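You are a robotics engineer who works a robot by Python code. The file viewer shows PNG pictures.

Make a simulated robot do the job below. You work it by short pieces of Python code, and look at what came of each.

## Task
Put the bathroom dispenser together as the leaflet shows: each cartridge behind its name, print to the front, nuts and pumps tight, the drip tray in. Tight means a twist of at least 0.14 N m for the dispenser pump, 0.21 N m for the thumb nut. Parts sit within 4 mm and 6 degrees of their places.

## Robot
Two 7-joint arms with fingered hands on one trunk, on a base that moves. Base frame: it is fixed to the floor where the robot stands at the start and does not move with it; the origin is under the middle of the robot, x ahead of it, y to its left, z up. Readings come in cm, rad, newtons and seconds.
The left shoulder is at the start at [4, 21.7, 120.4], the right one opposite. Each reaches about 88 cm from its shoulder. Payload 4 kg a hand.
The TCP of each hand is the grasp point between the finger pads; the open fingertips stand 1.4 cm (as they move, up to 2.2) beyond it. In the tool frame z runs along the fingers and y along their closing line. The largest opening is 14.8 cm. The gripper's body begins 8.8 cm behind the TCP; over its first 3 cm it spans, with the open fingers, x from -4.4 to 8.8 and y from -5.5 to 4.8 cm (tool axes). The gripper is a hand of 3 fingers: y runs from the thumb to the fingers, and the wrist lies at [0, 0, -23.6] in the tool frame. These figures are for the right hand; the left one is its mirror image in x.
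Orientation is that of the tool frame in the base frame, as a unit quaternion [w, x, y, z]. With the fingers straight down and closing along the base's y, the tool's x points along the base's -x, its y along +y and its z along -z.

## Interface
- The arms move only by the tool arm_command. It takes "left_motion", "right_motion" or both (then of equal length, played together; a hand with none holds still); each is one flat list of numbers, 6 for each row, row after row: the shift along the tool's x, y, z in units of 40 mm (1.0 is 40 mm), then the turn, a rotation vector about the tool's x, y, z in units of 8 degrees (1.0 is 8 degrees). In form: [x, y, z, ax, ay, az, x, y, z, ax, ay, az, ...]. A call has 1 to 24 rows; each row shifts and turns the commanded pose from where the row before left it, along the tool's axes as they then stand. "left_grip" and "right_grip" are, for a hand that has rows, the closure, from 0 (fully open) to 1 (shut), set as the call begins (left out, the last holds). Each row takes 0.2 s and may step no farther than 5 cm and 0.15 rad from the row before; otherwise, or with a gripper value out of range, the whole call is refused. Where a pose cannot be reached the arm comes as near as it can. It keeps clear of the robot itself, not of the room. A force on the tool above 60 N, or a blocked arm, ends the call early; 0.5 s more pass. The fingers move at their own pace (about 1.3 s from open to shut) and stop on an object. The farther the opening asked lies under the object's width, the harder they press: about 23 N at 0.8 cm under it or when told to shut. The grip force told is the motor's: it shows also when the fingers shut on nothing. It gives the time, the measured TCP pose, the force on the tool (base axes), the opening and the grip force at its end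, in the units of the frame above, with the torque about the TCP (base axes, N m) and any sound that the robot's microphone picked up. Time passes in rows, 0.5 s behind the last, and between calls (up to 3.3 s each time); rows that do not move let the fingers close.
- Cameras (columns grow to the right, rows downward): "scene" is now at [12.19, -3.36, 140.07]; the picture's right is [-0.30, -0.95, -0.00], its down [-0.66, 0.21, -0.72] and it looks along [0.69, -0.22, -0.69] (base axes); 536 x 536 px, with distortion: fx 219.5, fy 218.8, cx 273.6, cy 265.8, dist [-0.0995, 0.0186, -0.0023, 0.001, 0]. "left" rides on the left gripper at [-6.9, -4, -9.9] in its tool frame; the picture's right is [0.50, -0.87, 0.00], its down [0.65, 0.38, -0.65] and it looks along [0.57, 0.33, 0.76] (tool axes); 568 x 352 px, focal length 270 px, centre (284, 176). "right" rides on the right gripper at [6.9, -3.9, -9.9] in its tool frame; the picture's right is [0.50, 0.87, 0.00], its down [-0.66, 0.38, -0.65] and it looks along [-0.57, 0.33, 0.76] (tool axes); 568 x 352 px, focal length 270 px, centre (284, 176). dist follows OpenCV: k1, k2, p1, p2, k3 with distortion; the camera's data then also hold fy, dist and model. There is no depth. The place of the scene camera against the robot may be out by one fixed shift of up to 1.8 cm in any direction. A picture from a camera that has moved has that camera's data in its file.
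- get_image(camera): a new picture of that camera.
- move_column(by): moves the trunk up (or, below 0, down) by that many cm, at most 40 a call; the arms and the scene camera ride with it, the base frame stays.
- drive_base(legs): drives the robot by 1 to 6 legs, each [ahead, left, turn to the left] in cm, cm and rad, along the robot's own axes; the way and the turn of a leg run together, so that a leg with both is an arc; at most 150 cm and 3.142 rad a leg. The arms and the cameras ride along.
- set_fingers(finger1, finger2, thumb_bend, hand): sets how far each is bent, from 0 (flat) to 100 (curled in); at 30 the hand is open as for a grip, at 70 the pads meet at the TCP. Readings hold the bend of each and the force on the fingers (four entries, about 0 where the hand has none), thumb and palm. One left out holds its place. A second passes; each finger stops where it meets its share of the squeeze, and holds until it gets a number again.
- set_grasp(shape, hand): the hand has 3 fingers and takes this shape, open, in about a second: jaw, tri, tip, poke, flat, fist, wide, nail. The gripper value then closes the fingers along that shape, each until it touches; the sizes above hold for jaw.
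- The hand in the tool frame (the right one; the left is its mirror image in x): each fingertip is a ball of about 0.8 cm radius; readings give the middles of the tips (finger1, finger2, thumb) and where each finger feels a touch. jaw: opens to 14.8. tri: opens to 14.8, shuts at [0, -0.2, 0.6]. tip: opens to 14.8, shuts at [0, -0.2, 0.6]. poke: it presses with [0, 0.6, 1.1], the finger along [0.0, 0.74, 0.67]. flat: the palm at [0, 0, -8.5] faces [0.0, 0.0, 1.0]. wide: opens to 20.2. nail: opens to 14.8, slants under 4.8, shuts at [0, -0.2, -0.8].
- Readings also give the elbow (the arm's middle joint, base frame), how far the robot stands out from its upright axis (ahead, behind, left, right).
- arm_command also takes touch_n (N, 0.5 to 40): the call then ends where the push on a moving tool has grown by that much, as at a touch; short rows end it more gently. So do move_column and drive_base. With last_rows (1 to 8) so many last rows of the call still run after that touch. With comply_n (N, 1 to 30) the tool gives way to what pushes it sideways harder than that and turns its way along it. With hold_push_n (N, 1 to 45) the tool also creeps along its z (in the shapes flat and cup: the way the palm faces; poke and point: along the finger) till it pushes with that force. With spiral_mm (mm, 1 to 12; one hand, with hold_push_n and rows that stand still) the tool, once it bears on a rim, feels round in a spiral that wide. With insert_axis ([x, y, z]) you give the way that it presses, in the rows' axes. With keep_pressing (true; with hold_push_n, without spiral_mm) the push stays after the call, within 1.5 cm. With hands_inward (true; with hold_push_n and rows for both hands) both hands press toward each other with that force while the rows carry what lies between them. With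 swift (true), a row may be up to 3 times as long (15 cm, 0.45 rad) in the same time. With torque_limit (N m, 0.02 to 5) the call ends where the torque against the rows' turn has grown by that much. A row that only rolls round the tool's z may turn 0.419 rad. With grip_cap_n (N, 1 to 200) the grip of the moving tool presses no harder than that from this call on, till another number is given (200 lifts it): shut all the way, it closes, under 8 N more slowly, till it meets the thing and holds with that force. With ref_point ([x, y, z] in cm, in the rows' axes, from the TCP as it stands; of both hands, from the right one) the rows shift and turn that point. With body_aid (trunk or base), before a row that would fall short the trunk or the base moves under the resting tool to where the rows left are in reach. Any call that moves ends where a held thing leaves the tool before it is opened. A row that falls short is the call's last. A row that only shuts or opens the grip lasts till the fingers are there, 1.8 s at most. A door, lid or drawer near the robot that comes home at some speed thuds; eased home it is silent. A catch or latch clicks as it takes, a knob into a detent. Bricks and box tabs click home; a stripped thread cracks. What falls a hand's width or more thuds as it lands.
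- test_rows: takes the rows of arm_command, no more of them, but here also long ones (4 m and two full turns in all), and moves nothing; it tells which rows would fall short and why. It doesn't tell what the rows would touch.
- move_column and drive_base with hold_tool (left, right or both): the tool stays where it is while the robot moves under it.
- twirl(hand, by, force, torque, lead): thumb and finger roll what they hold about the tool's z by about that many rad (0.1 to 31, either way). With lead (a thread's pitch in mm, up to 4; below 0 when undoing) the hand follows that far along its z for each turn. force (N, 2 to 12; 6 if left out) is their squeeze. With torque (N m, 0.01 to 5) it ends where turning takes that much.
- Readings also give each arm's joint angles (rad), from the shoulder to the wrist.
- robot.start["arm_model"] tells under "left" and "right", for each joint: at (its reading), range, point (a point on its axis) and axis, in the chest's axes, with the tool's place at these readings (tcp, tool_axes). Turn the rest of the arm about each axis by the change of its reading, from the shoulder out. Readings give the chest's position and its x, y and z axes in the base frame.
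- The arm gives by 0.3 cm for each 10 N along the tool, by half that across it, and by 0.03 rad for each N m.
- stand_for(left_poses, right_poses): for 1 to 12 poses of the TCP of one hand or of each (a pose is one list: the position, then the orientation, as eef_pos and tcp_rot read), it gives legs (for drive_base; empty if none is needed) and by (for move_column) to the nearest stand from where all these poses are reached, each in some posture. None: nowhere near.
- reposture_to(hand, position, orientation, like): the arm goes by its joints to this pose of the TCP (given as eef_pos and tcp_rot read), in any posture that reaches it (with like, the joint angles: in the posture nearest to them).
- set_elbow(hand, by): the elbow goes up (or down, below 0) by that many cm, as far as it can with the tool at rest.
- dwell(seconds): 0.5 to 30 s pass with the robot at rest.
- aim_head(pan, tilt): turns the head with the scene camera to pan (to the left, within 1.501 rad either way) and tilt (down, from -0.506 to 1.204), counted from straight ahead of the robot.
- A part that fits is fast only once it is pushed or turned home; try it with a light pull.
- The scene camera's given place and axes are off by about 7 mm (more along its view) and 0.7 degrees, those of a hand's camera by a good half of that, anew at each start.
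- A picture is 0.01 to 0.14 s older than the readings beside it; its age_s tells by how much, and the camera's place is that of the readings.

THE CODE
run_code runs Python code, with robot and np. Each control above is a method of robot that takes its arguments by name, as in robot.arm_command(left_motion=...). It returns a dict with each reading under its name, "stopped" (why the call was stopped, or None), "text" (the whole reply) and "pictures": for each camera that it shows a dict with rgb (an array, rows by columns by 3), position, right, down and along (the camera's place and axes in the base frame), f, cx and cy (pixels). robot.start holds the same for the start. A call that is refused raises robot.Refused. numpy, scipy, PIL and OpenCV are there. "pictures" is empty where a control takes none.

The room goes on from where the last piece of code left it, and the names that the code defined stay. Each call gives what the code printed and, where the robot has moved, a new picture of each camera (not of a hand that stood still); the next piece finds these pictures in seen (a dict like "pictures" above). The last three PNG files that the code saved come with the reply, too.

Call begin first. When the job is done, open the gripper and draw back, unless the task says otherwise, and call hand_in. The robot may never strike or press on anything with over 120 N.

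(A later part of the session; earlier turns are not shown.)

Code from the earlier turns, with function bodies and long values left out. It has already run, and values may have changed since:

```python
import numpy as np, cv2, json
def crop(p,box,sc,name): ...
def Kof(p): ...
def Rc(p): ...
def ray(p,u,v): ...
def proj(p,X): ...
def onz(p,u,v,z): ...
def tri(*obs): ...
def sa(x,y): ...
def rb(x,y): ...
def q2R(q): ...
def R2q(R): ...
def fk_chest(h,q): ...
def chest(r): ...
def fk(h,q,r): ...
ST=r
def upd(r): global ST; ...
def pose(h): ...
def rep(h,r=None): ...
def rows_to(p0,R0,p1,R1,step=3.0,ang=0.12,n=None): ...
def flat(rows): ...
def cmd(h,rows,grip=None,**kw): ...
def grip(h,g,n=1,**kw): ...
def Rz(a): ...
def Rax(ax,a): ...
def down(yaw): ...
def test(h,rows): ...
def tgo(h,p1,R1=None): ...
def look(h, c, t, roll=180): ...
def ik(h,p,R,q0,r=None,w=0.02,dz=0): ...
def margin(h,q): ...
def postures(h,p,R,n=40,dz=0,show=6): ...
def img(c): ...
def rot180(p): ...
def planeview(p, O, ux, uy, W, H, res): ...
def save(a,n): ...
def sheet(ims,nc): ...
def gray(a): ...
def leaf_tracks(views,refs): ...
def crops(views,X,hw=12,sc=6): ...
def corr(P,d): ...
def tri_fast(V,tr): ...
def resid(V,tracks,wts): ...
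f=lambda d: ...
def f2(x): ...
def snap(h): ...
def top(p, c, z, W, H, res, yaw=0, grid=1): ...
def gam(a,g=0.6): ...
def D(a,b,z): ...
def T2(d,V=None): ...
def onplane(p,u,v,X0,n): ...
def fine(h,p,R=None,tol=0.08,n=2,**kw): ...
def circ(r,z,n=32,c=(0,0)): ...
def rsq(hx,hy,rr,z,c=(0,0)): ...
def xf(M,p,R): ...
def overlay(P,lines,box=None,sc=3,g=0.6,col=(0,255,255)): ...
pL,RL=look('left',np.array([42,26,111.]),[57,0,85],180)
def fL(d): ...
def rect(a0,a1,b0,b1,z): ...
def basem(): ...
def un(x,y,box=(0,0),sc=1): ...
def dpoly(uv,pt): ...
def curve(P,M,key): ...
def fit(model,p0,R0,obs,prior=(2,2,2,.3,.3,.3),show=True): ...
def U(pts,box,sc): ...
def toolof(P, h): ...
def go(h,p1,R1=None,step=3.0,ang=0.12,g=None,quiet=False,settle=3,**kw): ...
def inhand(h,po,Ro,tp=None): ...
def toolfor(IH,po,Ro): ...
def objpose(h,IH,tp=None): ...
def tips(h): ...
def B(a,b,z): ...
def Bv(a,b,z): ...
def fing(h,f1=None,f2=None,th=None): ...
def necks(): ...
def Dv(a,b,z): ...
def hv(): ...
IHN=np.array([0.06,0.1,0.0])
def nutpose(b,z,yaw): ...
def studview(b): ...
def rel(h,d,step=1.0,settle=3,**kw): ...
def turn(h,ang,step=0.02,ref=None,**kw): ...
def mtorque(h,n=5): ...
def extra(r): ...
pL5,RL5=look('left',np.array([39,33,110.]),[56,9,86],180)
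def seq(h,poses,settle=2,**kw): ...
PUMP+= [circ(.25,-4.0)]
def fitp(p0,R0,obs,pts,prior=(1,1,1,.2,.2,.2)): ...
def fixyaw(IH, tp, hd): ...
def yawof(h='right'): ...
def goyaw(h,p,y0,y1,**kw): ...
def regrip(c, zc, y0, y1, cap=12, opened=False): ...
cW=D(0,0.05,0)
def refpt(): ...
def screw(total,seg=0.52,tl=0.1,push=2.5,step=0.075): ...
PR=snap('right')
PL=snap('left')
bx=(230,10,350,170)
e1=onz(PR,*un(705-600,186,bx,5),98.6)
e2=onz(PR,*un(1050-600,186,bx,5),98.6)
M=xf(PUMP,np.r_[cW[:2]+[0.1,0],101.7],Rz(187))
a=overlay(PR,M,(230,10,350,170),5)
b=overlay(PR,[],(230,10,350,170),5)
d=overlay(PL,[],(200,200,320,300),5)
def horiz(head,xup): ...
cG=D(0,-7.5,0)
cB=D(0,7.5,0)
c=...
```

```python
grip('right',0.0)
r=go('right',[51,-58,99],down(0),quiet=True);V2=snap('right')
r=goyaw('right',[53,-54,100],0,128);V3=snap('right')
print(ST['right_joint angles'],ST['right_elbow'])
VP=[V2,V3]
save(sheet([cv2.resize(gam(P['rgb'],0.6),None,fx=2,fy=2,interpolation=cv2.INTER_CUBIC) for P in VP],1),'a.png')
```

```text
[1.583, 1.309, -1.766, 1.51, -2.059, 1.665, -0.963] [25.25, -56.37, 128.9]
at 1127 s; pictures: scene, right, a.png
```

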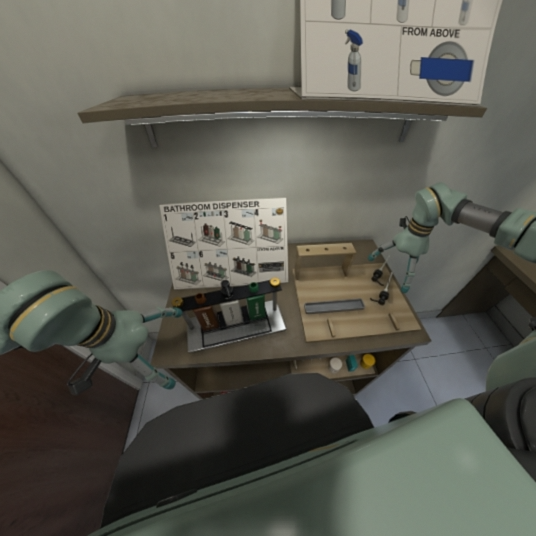

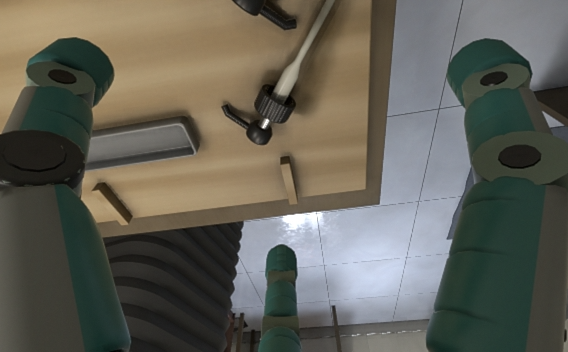

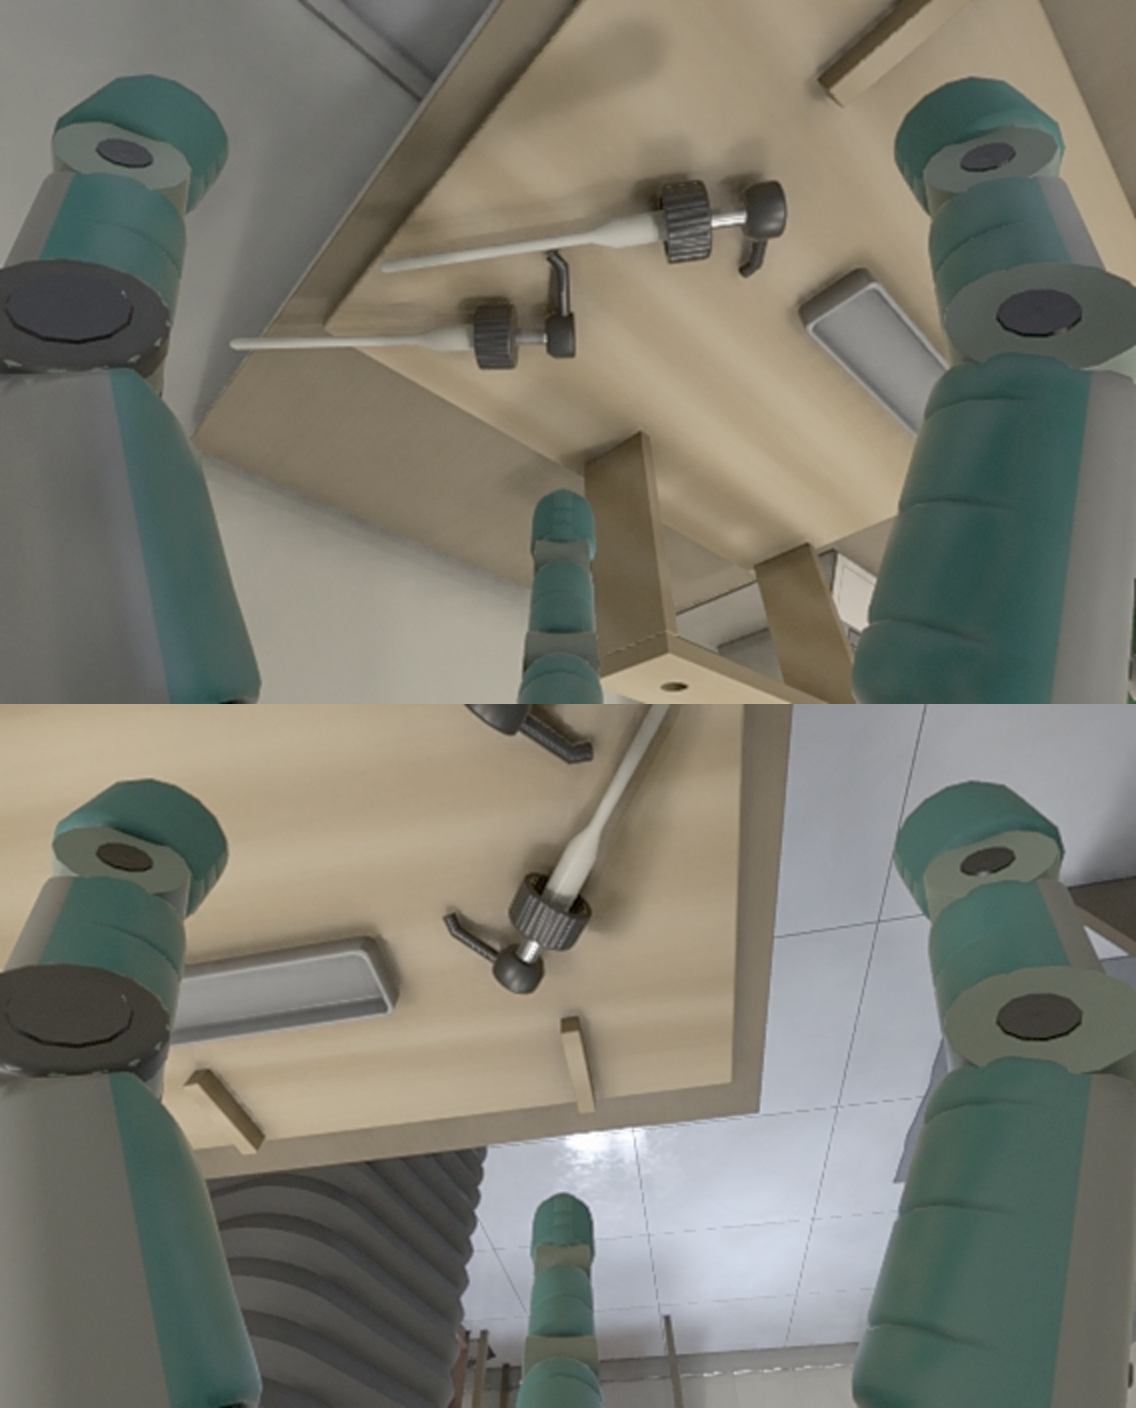

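```python
def S(pts): return [un(x,y%704,(0,0),2) for x,y in pts]
def lying(hd,side,tilt=-6,roll=-20):
    z=Rz(hd)@np.array([np.cos(np.radians(tilt)),0,np.sin(np.radians(tilt))]);x=Rz(hd+side*90)@np.array([1.,0,0]);x=x*np.cos(np.radians(roll))+np.array([0,0,np.sin(np.radians(roll))]);x-=z*(x@z);x/=np.linalg.norm(x)
    return np.array([x,np.cross(z,x),z]).T
obsA=[(V2,(0,1),S([(661,195),(663,240),(668,260),(690,261),(710,250),(711,210),(703,183),(680,182)])),
      (V2,(2,3),S([(747,192),(765,181),(783,190),(786,210),(780,233),(762,239)])),
      (V3,(0,1),S([(525,876),(510,910),(520,930),(560,949),(580,940),(591,915),(580,894)])),
      (V3,(2,3),S([(494,968),(500,985),(520,993),(540,981),(543,965)])),
      (V3,5,S([(657,706),(603,818)])),(V2,5,S([(580,239),(480,254)]))]
ptsA=[(V2,[0,0,-12.85],S([(384,268)])[0]),(V2,[3.95,0,2.5],S([(745,273)])[0]),(V3,[3.95,0,2.5],S([(450,915)])[0])]
pA,RA=fitp(np.array([50.7,-52.5,88.8]),lying(129,-1),obsA,ptsA,prior=(2,2,2,.5,.5,.5))
obsB=[(V2,(0,1),S([(474,315),(473,345),(480,367),(500,368),(515,360),(517,330),(510,305),(490,305)])),
      (V2,(2,3),S([(547,330),(548,352),(560,358),(575,352),(575,325)])),
      (V3,(2,3),S([(470,712),(485,730),(505,735),(520,728)])),(V2,5,S([(400,342),(300,344)]))]
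ptsB=[(V2,[0,0,-12.85],S([(232,345)])[0]),(V2,[3.95,0,2.5],S([(551,254)])[0]),(V3,[3.95,0,2.5],S([(591,749)])[0])]
pB,RB=fitp(np.array([60,-56.45,88.8]),lying(120,1),obsB,ptsB,prior=(2,2,2,.5,.5,.5))
for p,R in((pA,RA),(pB,RB)): print(p,'axis',R[:,2],'heading',np.degrees(np.arctan2(R[1,2],R[0,2])),'spout',R[:,0],'tip',p-12.85*R[:,2],'sp tip',p+R@[3.95,0,2.5])
M=xf(PUMP,pA,RA)+xf(PUMP,pB,RB)
save(np.vstack([overlay(V2,M,(110,70,410,200),4),overlay(V3,M,(110,0,410,160),4)]),'a.png')
```

```text
fit [ 50.67 -52.64  89.1 ] euler [ 41.87  19.9  -88.07] rms 1.55 max 4.7
fit [ 59.88 -56.39  89.  ] euler [-147.52   19.67   90.55] rms 1.24 max 3.2
[ 50.67 -52.64  89.1 ] axis [-0.66  0.75  0.03] heading 131.21102481786482 spout [ 0.7   0.63 -0.34] tip [ 59.13 -62.3   88.69] sp tip [ 51.78 -48.28  87.84]
[ 59.88 -56.39  89.  ] axis [-0.53  0.85 -0.01] heading 122.29606504652311 spout [-0.79 -0.51 -0.34] tip [ 66.75 -67.25  89.12] sp tip [ 55.41 -56.27  87.65]
at 1127 s; pictures: a.png
```

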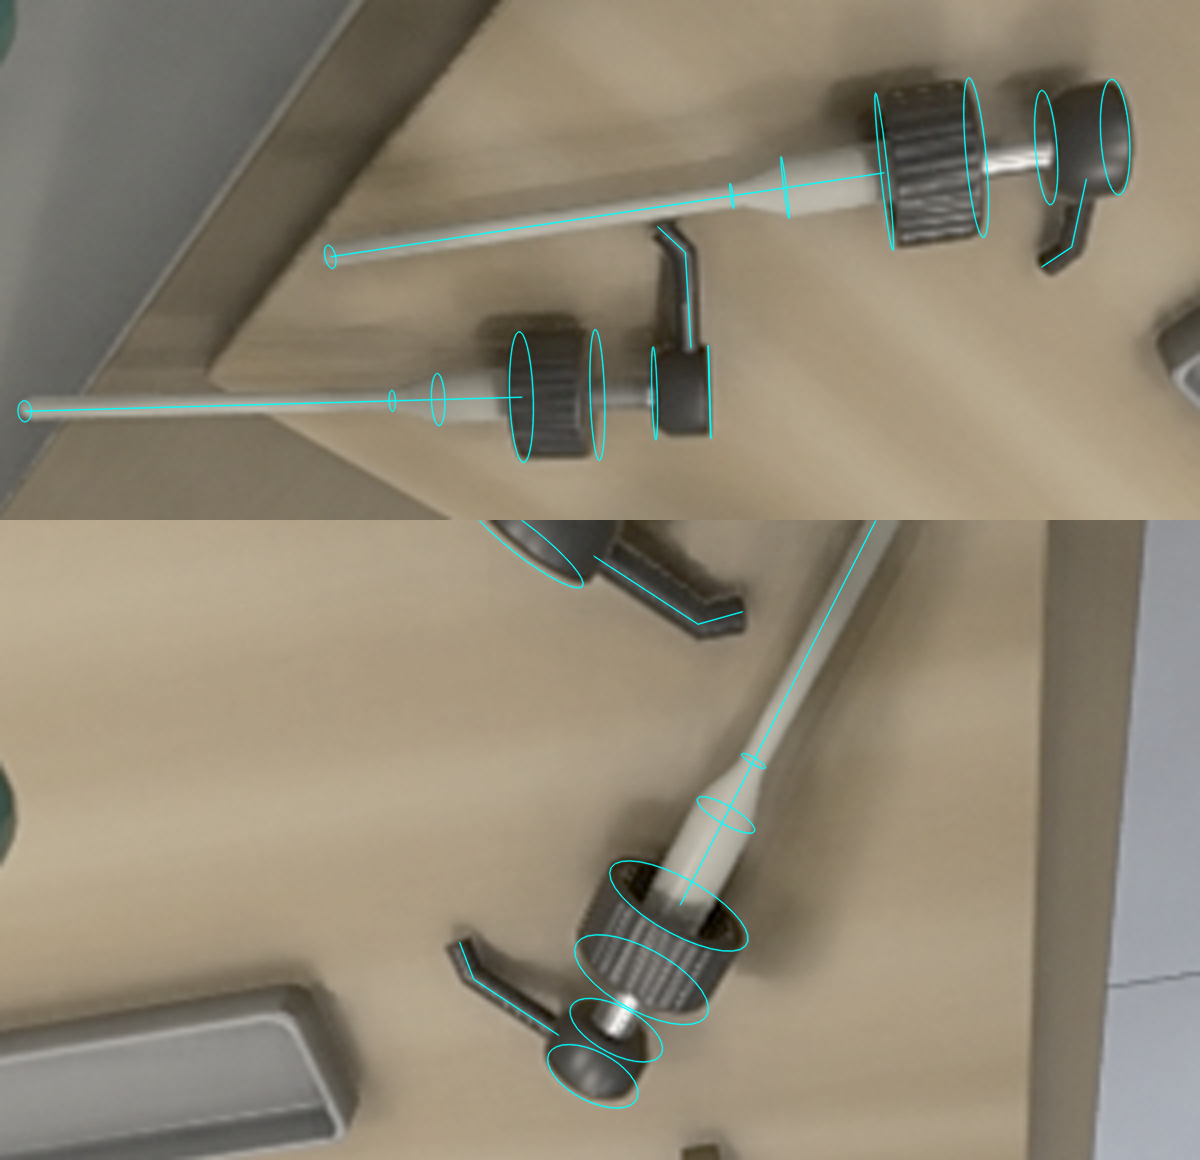

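```python
def sidepose(p,R,side,s0=-0.3,t0=-0.5):
    hd=np.degrees(np.arctan2(R[1,2],R[0,2]));es=Rz(hd)@np.array([1.,0,0]);et=Rz(hd+90*side)@np.array([1.,0,0])
    yaw=(hd+90*side)-270;yaw=(yaw+100)%360-100
    return p+s0*es+t0*et-down(yaw)@IHN,yaw
gA,yA=sidepose(pA,RA,-1);print(gA,yA)
grip('right',0.55,grip_cap_n=20);tips('right')
r=go('right',np.r_[gA[:2],93.5],down(yA),step=1.5)
V4=snap('right')
M=xf(PUMP,pA,RA)+xf(PUMP,pB,RB)
save(overlay(V4,M,(130,20,430,260),4),'a.png')
```

```text
[ 50.52 -53.09  89.1 ] 131.21102481786482
tips r [4.08 4.03 4.18] z [0.61 0.61 0.54] ff [0.1, 0.0, 0.0, 0.1, 0.0, 0.0] w 6.67 F [-0.6, 0.4, 1.2]
right at [ 50.64 -53.03  93.55] err [0.12 0.06 0.05] ang 0.3 F [0.6, -0.5, 0.3] w 6.68 q [1.426, 1.33, -1.772, 1.574, -2.032, 1.454, -0.885] el [24.25, -56.59, 127.11] stop None
at 1132 s; pictures: scene, right, a.png
```

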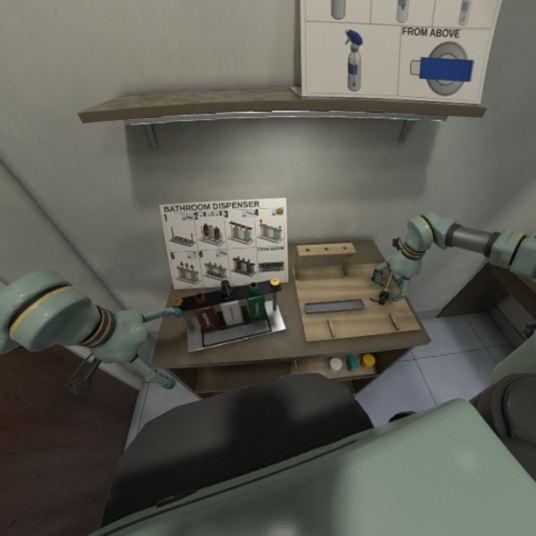

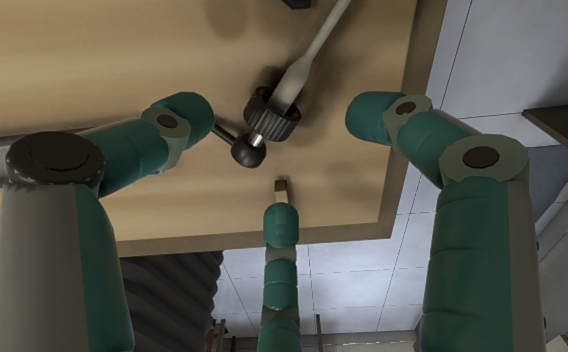

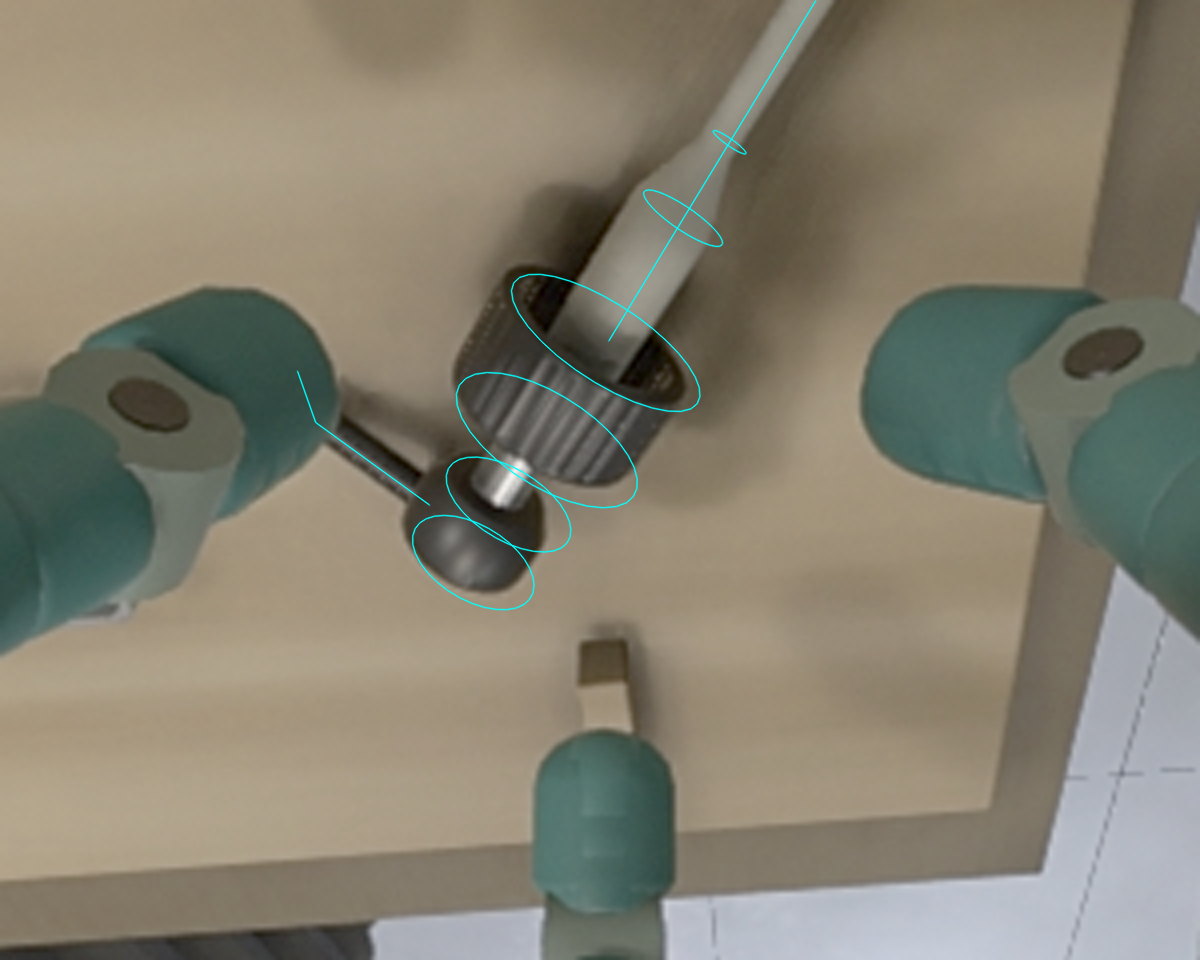

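```python
gA2=gA+np.array([0.08,0.03,0])
r=go('right',np.r_[gA2[:2],89.6],down(yA),step=0.8,touch_n=2.5)
r=rel('right',[0,0,-1.2],step=0.15,touch_n=2.0)
zt=pose('right')[0][2];print('touch z',zt,ST['right_finger forces'])
r=go('right',np.r_[gA2[:2],max(zt,88.6)+0.65],down(yA),step=0.4)
V5=snap('right')
save(overlay(V5,[],(130,20,430,260),4),'a.png')
```

```text
right at [ 50.59 -53.18  89.68] err [-0.01 -0.12  0.08] ang 0.4 F [0.2, -0.6, -0.3] w 6.68 q [1.325, 1.293, -1.772, 1.51, -1.984, 1.326, -0.864] el [24.99, -55.98, 125.36] stop None
right at [ 50.7  -53.31  88.43] moved [ 0.11 -0.13 -1.25] F [-0.4, 0.5, 1.0] T [-0.01, 0.02, 0.01] stop None
touch z 88.43 [0.5, 0.1, 0.1, 0.1, 0.1, 0.0]
right at [ 50.51 -53.06  89.1 ] err [-0.09 -0.   -0.15] ang 0.2 F [0.9, -0.1, 0.4] w 6.71 q [1.314, 1.29, -1.772, 1.517, -1.997, 1.321, -0.845] el [25.19, -55.94, 124.96] stop None
at 1138 s; pictures: scene, right, a.png
```

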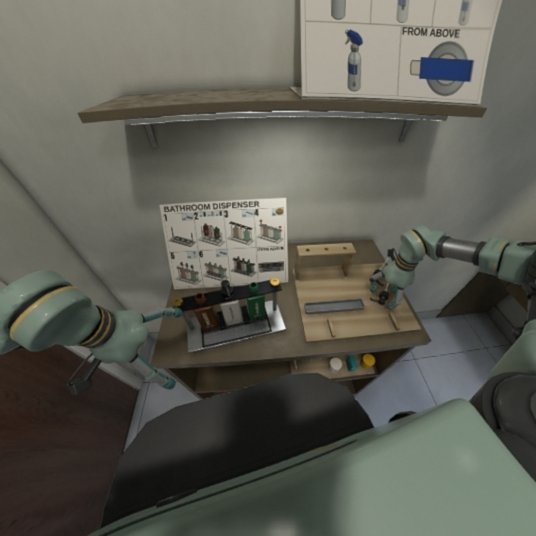

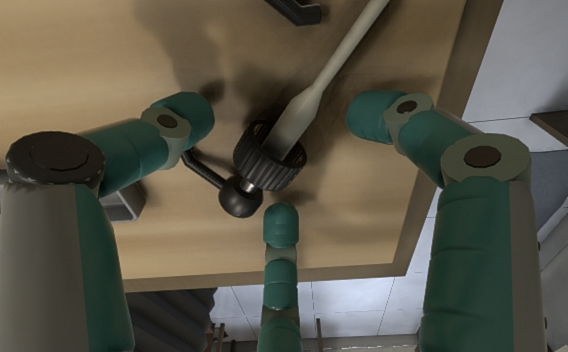

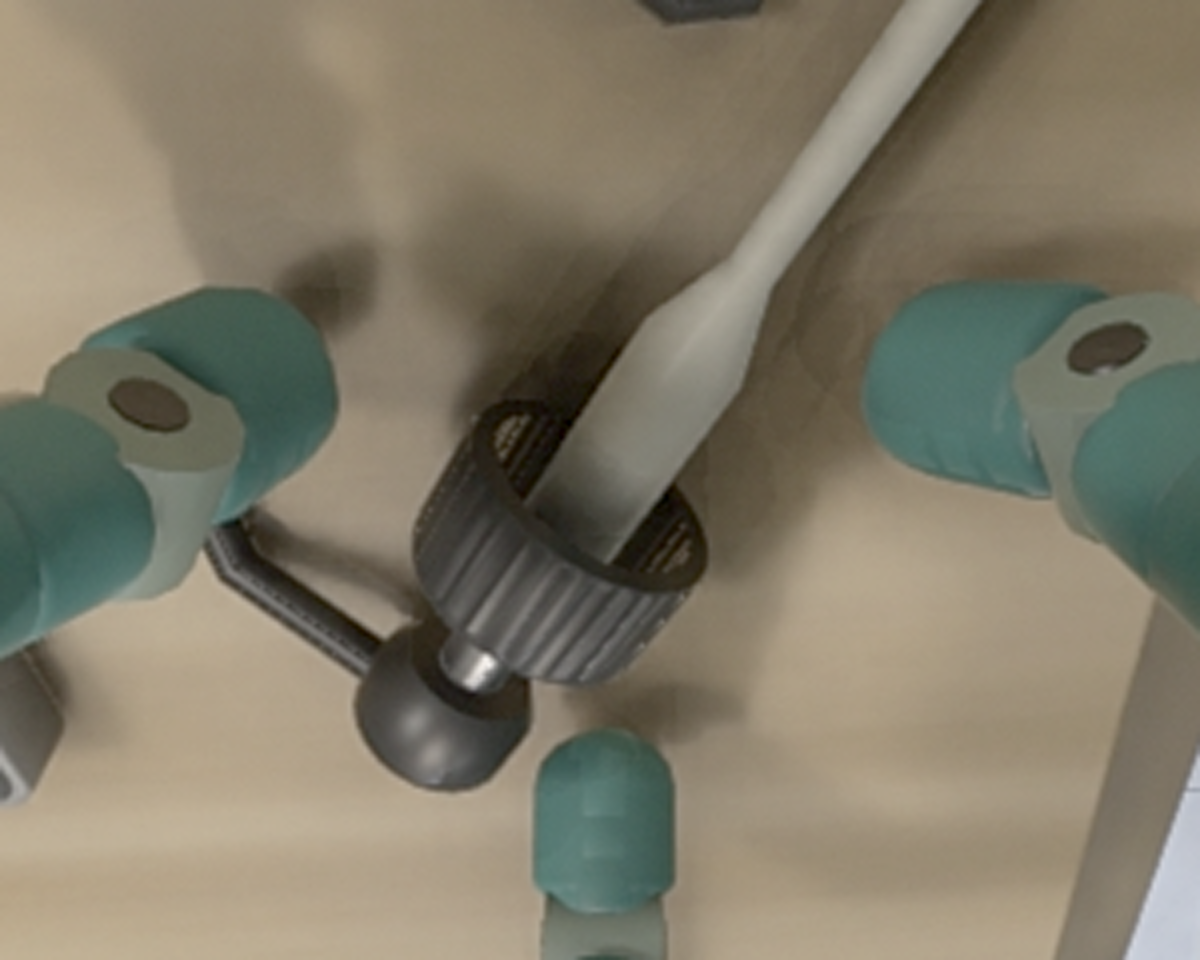

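```python
r=grip('right',1.0,n=1,grip_cap_n=4);tips('right')
r=grip('right',1.0,n=4,grip_cap_n=4);tips('right');print(r.get('right_touch'),r['right_fingertips'])
V6=snap('right')
save(overlay(V6,[],(130,20,430,260),4),'a.png')
```

```text
tips r [1.62 1.89 2.61] z [0.64 0.42 0.51] ff [2.6, 2.1, 0.1, 0.0, 2.3, 0.0] w 2.9 F [-0.9, -0.5, -0.1]
tips r [1.62 1.89 2.51] z [0.64 0.42 0.62] ff [3.1, 2.6, 0.0, 0.0, 2.7, 0.1] w 2.82 F [0.2, 0.1, 0.2]
[[1.02, 0.62, 0.62], [-1.11, 0.75, 0.45], [-0.03, -1.85, 0.73]] [[1.39, 0.84, 0.64], [-1.65, 0.92, 0.42], [-0.07, -2.51, 0.62]]
at 1141 s; pictures: scene, right, a.png
```

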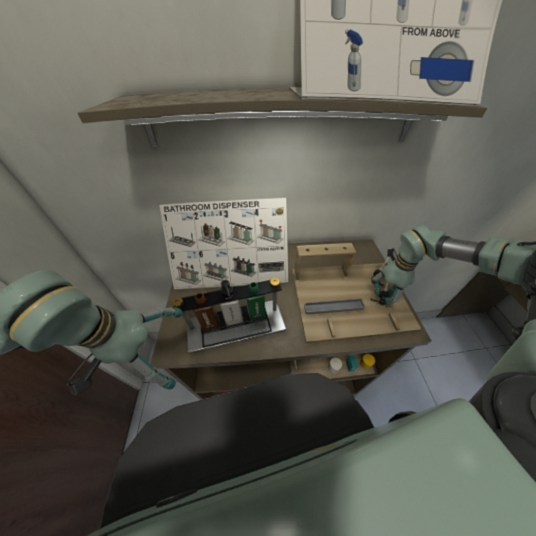

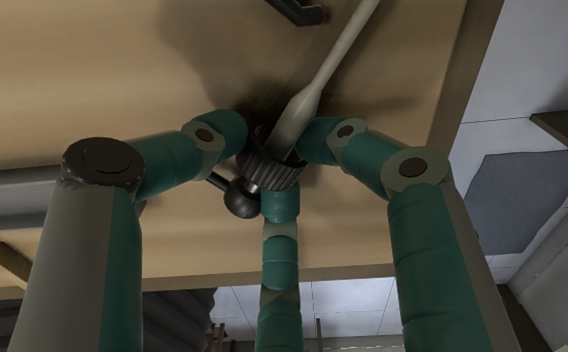

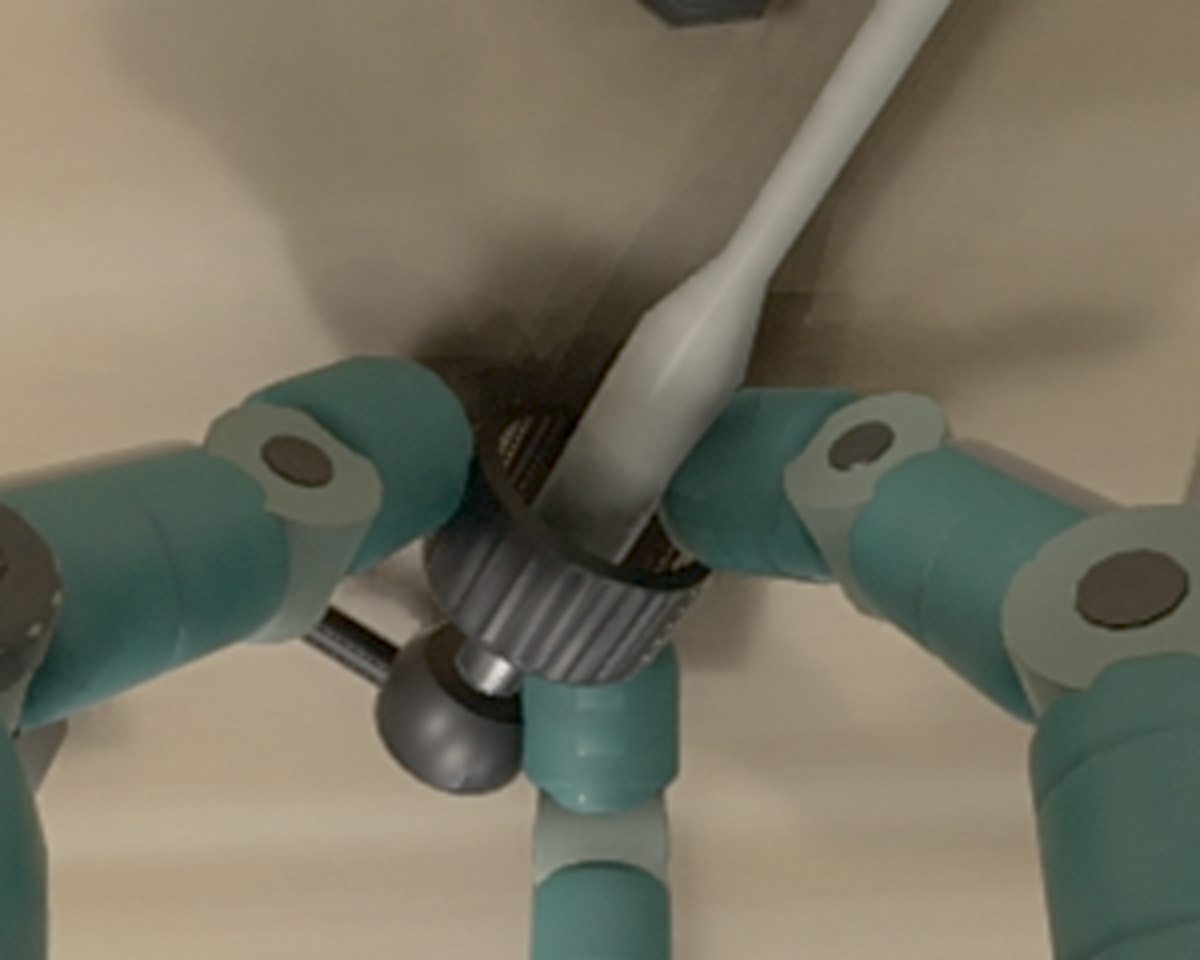

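```python
r=grip('right',1.0,n=4,grip_cap_n=7);tips('right');print(r.get('right_touch'))
r=rel('right',[0,0,2.5],step=0.5);tips('right');print(r.get('right_touch'))
V7=snap('right')
save(overlay(V7,[],(130,0,430,240),4),'a.png')
```

```text
tips r [1.62 1.77 2.43] z [0.5  0.46 0.51] ff [6.7, 5.3, 0.0, 0.0, 6.0, 0.0] w 2.78 F [0.3, -0.3, -0.1]
[[1.07, 0.45, 0.5], [-1.07, 0.77, 0.47], [0.07, -1.86, 0.57]]
right at [ 50.49 -52.88  91.66] moved [-0.06  0.15  2.54] F [-0.6, 1.2, 0.8] T [0.02, 0.02, -0.02] stop None
tips r [1.59 1.77 2.43] z [0.59 0.46 0.51] ff [6.3, 5.7, 0.1, 0.0, 5.5, 0.0] w 2.78 F [-0.6, 1.2, 0.8]
[[0.98, 0.62, 0.63], [-1.09, 0.75, 0.38], [-0.02, -1.9, 0.55]]
at 1144 s; pictures: scene, right, a.png
```

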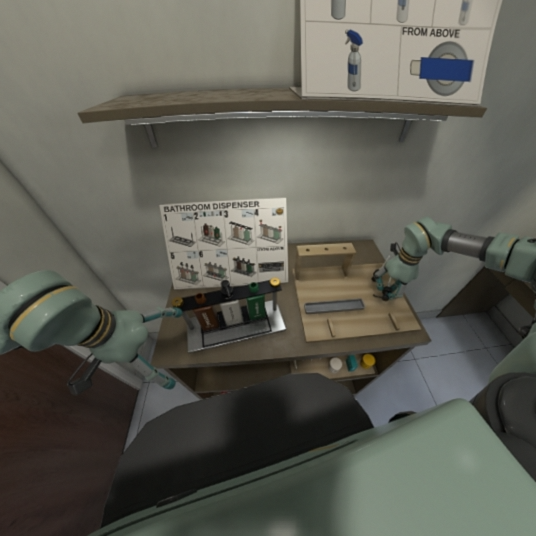

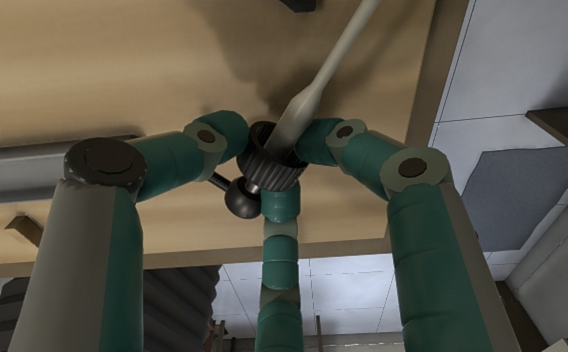

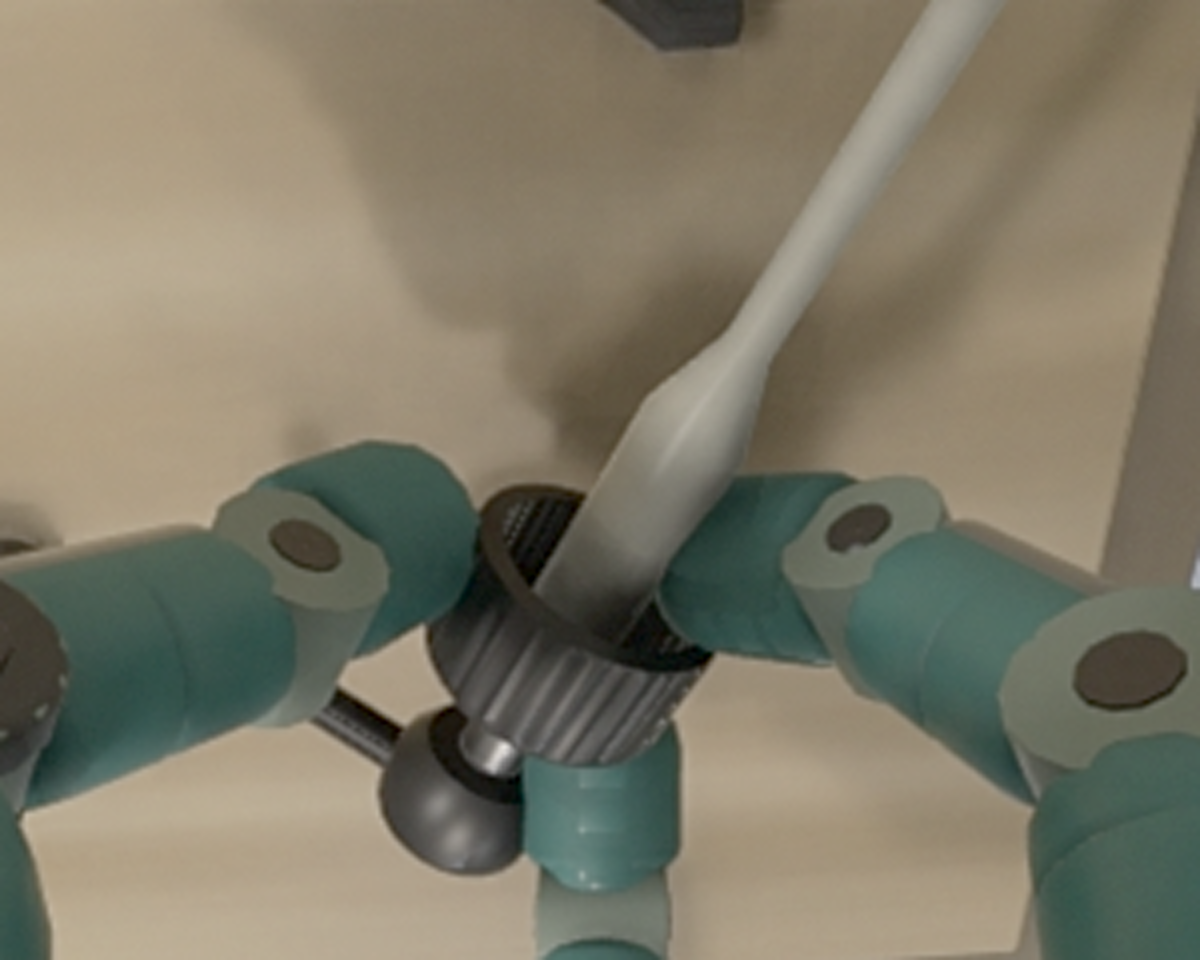

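```python
r=rel('right',[0,0,12],step=1.5);tips('right')
r=upd(robot.drive_base(legs=[[-9,0,0]]));print(r['robot x, y, heading'],r['stopped'],pose('right')[0],pose('left')[0]);extra(r)
r=go('right',[46,-44,108],down(45),step=2,ang=0.1);tips('right')
tgo('right',[52,-26,118],horiz(35,False))
```

```text
right at [ 50.42 -52.98 103.84] moved [-0.07 -0.1  12.18] F [-0.2, 0.5, -0.5] T [0.02, 0.01, -0.02] stop None
tips r [1.59 1.77 2.43] z [0.59 0.46 0.51] ff [6.3, 5.6, 0.1, 0.0, 5.5, 0.1] w 2.78 F [-0.2, 0.5, -0.5]
[-0.14, 0.15, 0.001] None [ 41.78 -52.86 103.56] [ 35.76  15.77 105.45]
right at [ 45.68 -44.16 108.25] err [-0.32 -0.16  0.25] ang 0.4 F [1.0, -0.2, -0.5] w 2.69 q [1.564, 1.213, -1.466, 1.723, -2.243, 2.04, 0.607] el [19.47, -54.94, 129.31] stop None
tips r [1.59 1.77 2.39] z [0.59 0.46 0.53] ff [7.0, 6.3, 0.0, 0.0, 6.0, 0.0] w 2.69 F [1.0, -0.2, -0.5]
every row is in reach
right fingertips at the last pose, as now bent (base frame): [[52.1, -24.8, 116.5], [51.9, -24.8, 119.4], [53.8, -27.5, 117.9]]
at 1152 s; pictures: scene, right, left
```

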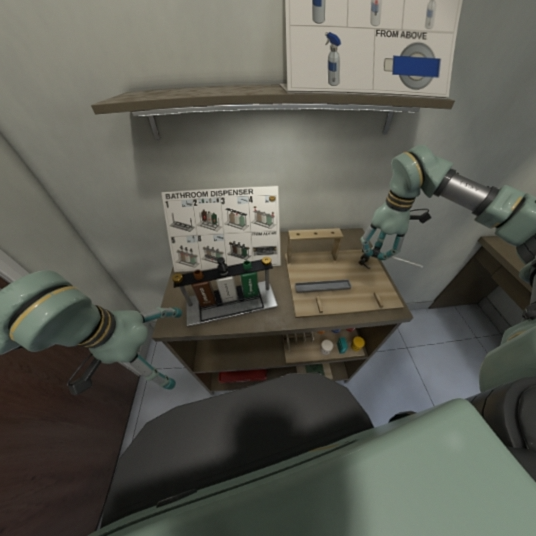

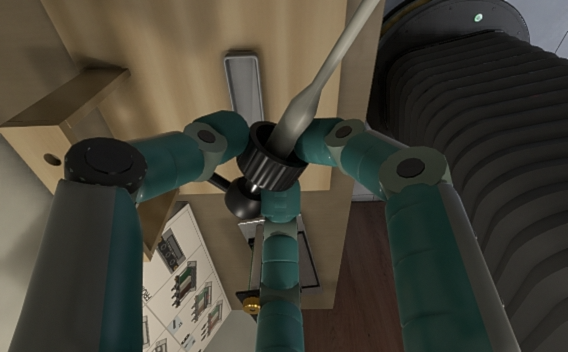

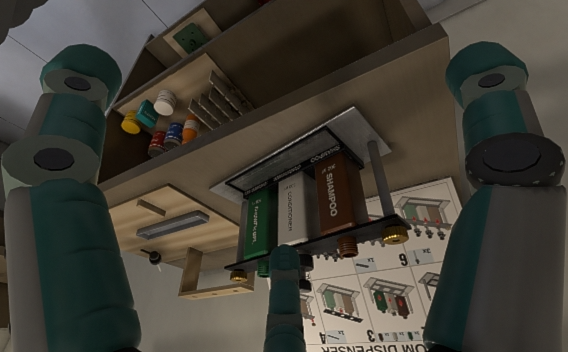

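```python
r=go('right',[52,-26,118],horiz(35,False),step=2,ang=0.08);tips('right')
tgo('right',np.r_[cG[:2],118],horiz(30,False))
tgo('right',np.r_[cG[:2],105],horiz(30,False))
c=D(-13,4,108);pL2,RL2=look('left',c,D(0,-7.5,104),180);print(pL2,RL2)
print(pL,pL5)
tgo('left',pL2,RL2)
```

```text
right at [ 52.12 -25.85 118.12] err [0.12 0.15 0.12] ang 0.4 F [0.6, 0.3, -0.4] w 2.7 q [0.246, 1.22, -0.396, 2.211, -2.883, 0.185, 2.428] el [10.23, -55.42, 116.76] stop None
tips r [1.59 1.77 2.39] z [0.59 0.46 0.53] ff [8.0, 5.6, 0.0, 0.0, 5.5, 0.0] w 2.7 F [0.6, 0.3, -0.4]
right hand would fall short: row 12 (row 12: joint 5 at its end (1 is at the shoulder); short by 1.5 cm and 0.017 rad; another posture of the arm reaches the last pose; with body_aid the robot looks for a place from which the rows are in reach)
right fingertips at the last pose, as now bent (base frame): [[57.8, -7.9, 116.3], [57.7, -7.9, 119.2], [59.3, -10.7, 117.7]]
every row is in reach
right fingertips at the last pose, as now bent (base frame): [[57.9, -8.0, 103.3], [57.7, -7.9, 106.2], [59.4, -10.8, 104.7]]
[ 54.01  -5.35 104.68] [[ 0.85 -0.29  0.43]
 [-0.11 -0.91 -0.4 ]
 [ 0.51  0.3  -0.81]]
[ 46.59  18.09 102.39] [ 44.45  25.35 101.66]
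every row is in reach
left fingertips at the last pose, as now bent (base frame): [[47.2, -8.4, 101.7], [59.3, -10.0, 108.9], [56.8, 2.0, 101.7]]
at 1157 s; pictures: scene, right
```

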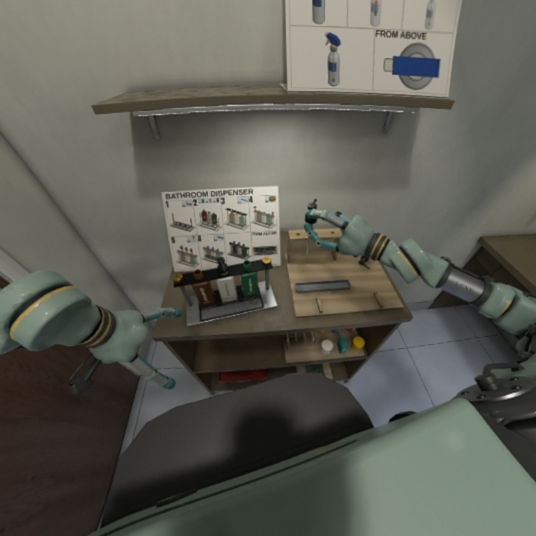

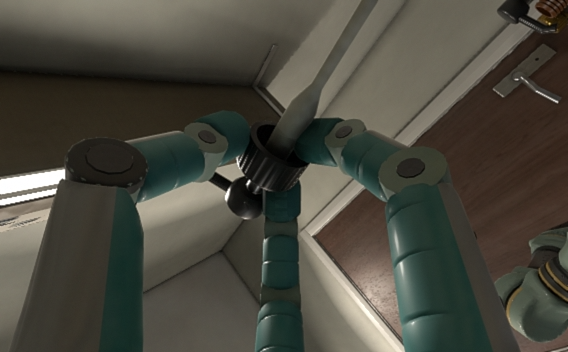

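```python
for hd in (30,):
    for z in (118,105):
        print(hd,z);postures('right',np.r_[cG[:2],z],horiz(hd,False),n=40,show=5)
q0=np.array(ST['right_joint angles']);qf=q0+[0,0,0,0,np.pi,-2*q0[5],-np.pi]
p,R=pose('right')
q1=ik('right',[52,-24,119],horiz(30,False),qf);print(q1)
for t in np.linspace(0,1,7):
    o=fk('right',q0+(q1-q0)*t,ST);print(o[0],o[1][:,0],o[0]+12.85*o[1][:,0])
q=q1
for pp in ([55,-16,119],np.r_[cG[:2],118],np.r_[cG[:2],111],np.r_[cG[:2],105]):
    q=ik('right',pp,horiz(30,False),q);print(q,fk('right',q,ST)[2][3])
```

```text
30 118
[ 0.37  0.02 -0.05  2.2   0.92 -1.24 -1.49] m 0.31 elbow [ 19.95 -22.14  96.23]
[ 0.43  0.35 -0.33  2.2   0.68 -1.   -1.12] m 0.31 elbow [ 21.06 -32.95  98.91]
[ 0.52  0.51 -0.52  2.2   0.51 -0.91 -0.84] m 0.31 elbow [ 22.27 -38.14 102.23]
[ 0.59  0.61 -0.65  2.2   0.39 -0.87 -0.66] m 0.31 elbow [ 23.15 -40.76 104.72]
[ 1.1   0.85 -1.37  2.2  -0.05 -0.92  0.18] m 0.31 elbow [ 27.59 -46.89 117.7 ]
30 105
[ 0.2   0.33 -0.36  1.97  0.61 -0.52 -1.5 ] m 0.55 elbow [ 13.73 -32.14  95.54]
[ 0.27  0.46 -0.52  1.97  0.28 -0.45 -1.08] m 0.55 elbow [ 15.34 -36.22  97.66]
[ 0.92  0.79 -1.53  1.97 -0.61 -0.85  0.54] m 0.55 elbow [ 26.13 -45.21 112.38]
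[ 1.25  0.74 -2.    1.97 -0.57 -1.13  0.89] m 0.55 elbow [ 30.81 -44.06 118.9 ]
[ 0.29  0.49 -0.57  1.97  0.17 -0.44 -0.95] m 0.55 elbow [ 15.85 -37.22  98.35]
[ 0.26  1.12 -0.36  2.3   0.38 -0.43 -0.57]
[ 51.74 -25.42 118.31] [ 0.   -0.01 -1.  ] [ 51.77 -25.49 105.46]
[ 49.95 -22.79 119.68] [ 0.05  0.03 -1.  ] [ 50.56 -22.45 106.85]
[ 49.01 -21.76 122.26] [ 0.13  0.1  -0.99] [ 50.64 -20.5  109.58]
[ 49.34 -22.39 124.43] [ 0.19  0.16 -0.97] [ 51.8  -20.38 111.98]
[ 50.63 -23.82 124.77] [ 0.2   0.16 -0.97] [ 53.21 -21.77 112.35]
[ 51.93 -24.75 122.76] [ 0.13  0.1  -0.99] [ 53.61 -23.41 110.09]
[ 52. -24. 119.] [-0.  0. -1.] [ 52.   -24.   106.15]
[ 0.53  0.87 -0.6   2.29  0.4  -0.73 -0.56] [ 18.49 -48.35 109.09]
[ 0.62  0.64 -0.7   2.2   0.35 -0.86 -0.59] [ 23.49 -41.61 105.7 ]
[ 0.46  0.6  -0.7   2.09  0.14 -0.64 -0.64] [ 19.79 -40.61 102.3 ]
[ 0.34  0.55 -0.67  1.97 -0.03 -0.44 -0.69] [ 16.95 -39.04  99.82]
at 1157 s; pictures: none, as the robot has not moved
```

```python
q1=ik('right',[52,-24,119],horiz(30,False),[0.5,0.85,-0.6,2.3,0.4,-0.7,-0.55]);print(q1)
r=upd(robot.reposture_to(hand='right',position=[52,-24,119],orientation=[float(x) for x in R2q(horiz(30,False))],like=[float(x) for x in q1]));rep('right');print(r['right_joint angles']);extra(r);tips('right')
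for c in (D(-22,12,112),D(-20,16,112),D(-24,8,112)):
    p_,R_=look('left',c,D(0,-7.5,107),180);print(p_,R_[:,2]);tgo('left',p_,R_)
```

```text
[ 0.27  1.13 -0.38  2.3   0.34 -0.43 -0.53]
Traceback (most recent call last):
  File "code110", line 3, in <module>
    r=upd(robot.reposture_to(hand='right',position=[52,-24,119],orientation=[float(x) for x in R2q(horiz(30,False))],like=[float(x) for x in q1]));rep('right');print(r['right_joint angles']);extra(r);tips('right')
          ~~~~~~~~~~~~~~~~~~^^^^^^^^^^^^^^^^^^^^^^^^^^^^^^^^^^^^^^^^^^^^^^^^^^^^^^^^^^^^^^^^^^^^^^^^^^^^^^^^^^^^^^^^^^^^^^^^^^^^^^^^^^^^^^^^^^^^^
Refused: it found no way there; nothing moved
at 1157 s; pictures: scene
```

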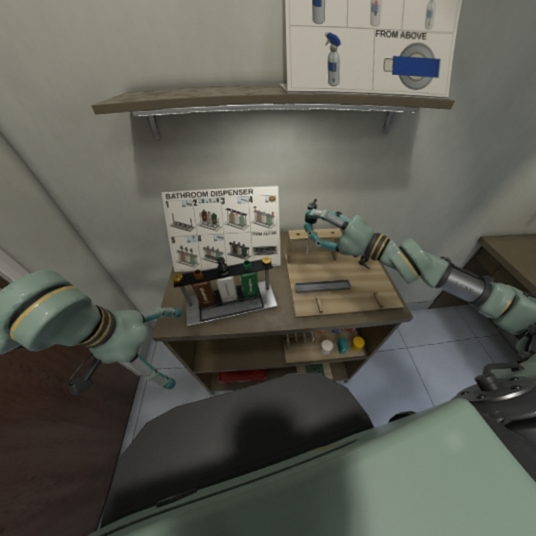

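```python
r=upd(robot.set_elbow(hand='right',by=-14));print(r['right_joint angles'],r['right_elbow'],pose('right')[0]);extra(r);tips('right')
p0,R0=pose('right')
def tseq(h,poses,n=6):
    p,R=pose(h);rows=[]
    for p1,R1 in poses: rows+=rows_to(p,R,np.array(p1,float),R1,n=n);p,R=np.array(p1,float),R1
    print(test(h,rows))
tseq('right',[(np.r_[cG[:2],118],horiz(32,False)),(np.r_[cG[:2],105],horiz(32,False))],n=10)
for c in (D(-22,12,112),D(-20,16,112),D(-24,8,112)):
    p_,R_=look('left',c,D(0,-7.5,107),180);print(p_,R_[:,2]);tgo('left',p_,R_)
```

```text
[0.131, 0.703, 0.143, 2.211, -2.112, 0.826, 1.096] [10.3, -45.68, 102.31] [ 52.1  -25.82 118.11]
tips r [1.52 1.84 2.34] z [0.48 0.62 0.58] ff [7.9, 5.4, 0.0, 0.1, 5.7, 0.0] w 2.6 F [0.1, -0.1, 0.2]
every row is in reach
right fingertips at the last pose, as now bent (base frame): [[57.8, -8.0, 103.5], [57.8, -7.9, 106.4], [59.6, -10.7, 104.8]]
[ 45.35   2.77 109.39] [ 0.46 -0.43 -0.77]
every row is in reach
left fingertips at the last pose, as now bent (base frame): [[38.6, -0.4, 106.2], [50.4, -1.7, 114.0], [48.3, 10.0, 106.2]]
[ 46.22   5.52 109.48] [ 0.4  -0.5  -0.77]
every row is in reach
left fingertips at the last pose, as now bent (base frame): [[39.1, 3.3, 106.3], [50.5, 0.4, 114.2], [50.1, 12.2, 106.3]]
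[ 44.4    0.29 109.33] [ 0.52 -0.36 -0.78]
every row is in reach
left fingertips at the last pose, as now bent (base frame): [[38.2, -3.9, 106.2], [50.1, -3.4, 113.9], [46.2, 7.8, 106.1]]
at 1159 s; pictures: scene, right
```

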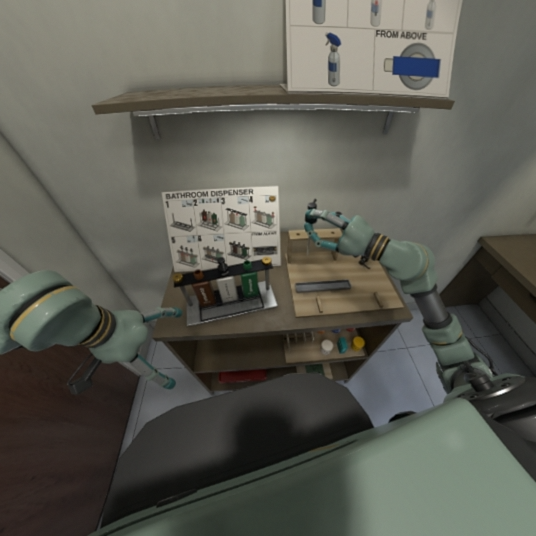

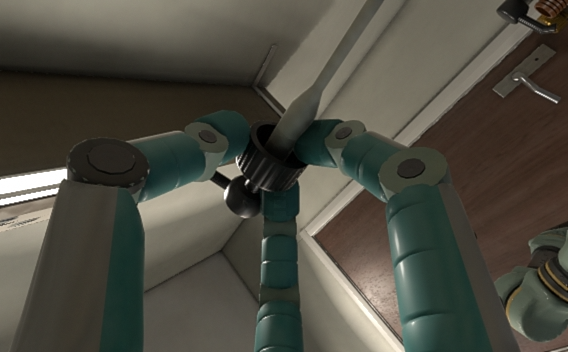

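```python
RH=horiz(32,False)
r=go('right',np.r_[cG[:2],118.3]-RH@np.array([0,-0.2,0.45]),RH,step=2,ang=0.08);tips('right')
pLa,RLa=look('left',D(-26,9,114),D(0,-7.5,108),180);pLb,RLb=look('left',D(-12,20,116),D(0,-7.5,108),180)
print(pLa,pLb);tgo('left',pLa,RLa)
r=go('left',pLa,RLa);La=snap('left')
tgo('left',pLb,RLb)
save(cv2.resize(gam(La['rgb'],0.6),None,fx=2,fy=2,interpolation=cv2.INTER_CUBIC),'a.png')
```

```text
right at [ 57.26  -8.77 117.96] err [-0.07  0.26 -0.34] ang 0.5 F [0.1, 0.9, 0.4] w 2.73 q [0.36, 0.033, -0.033, 2.225, -2.859, 1.265, 0.935] el [19.68, -22.85, 96.3] stop None
tips r [1.54 1.79 2.41] z [0.61 0.5  0.54] ff [8.4, 5.9, 0.0, 0.0, 5.5, 0.1] w 2.73 F [0.1, 0.9, 0.4]
[ 42.44   1.45 111.09] [ 51.11   7.76 112.27]
every row is in reach
left fingertips at the last pose, as now bent (base frame): [[36.1, -2.8, 108.1], [48.1, -2.3, 115.7], [44.0, 9.0, 108.2]]
left at [ 42.47   1.53 110.91] err [ 0.03  0.08 -0.18] ang 0.3 F [-0.2, 0.3, 0.8] w 14.78 q [1.384, 0.476, -1.337, 2.452, -2.868, 1.99, 2.712] el [37.61, 36.0, 123.67] stop None
every row is in reach
left fingertips at the last pose, as now bent (base frame): [[43.4, 7.9, 109.7], [53.7, 1.1, 116.6], [56.5, 13.2, 109.7]]
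at 1164 s; pictures: scene, right, left, a.png
```

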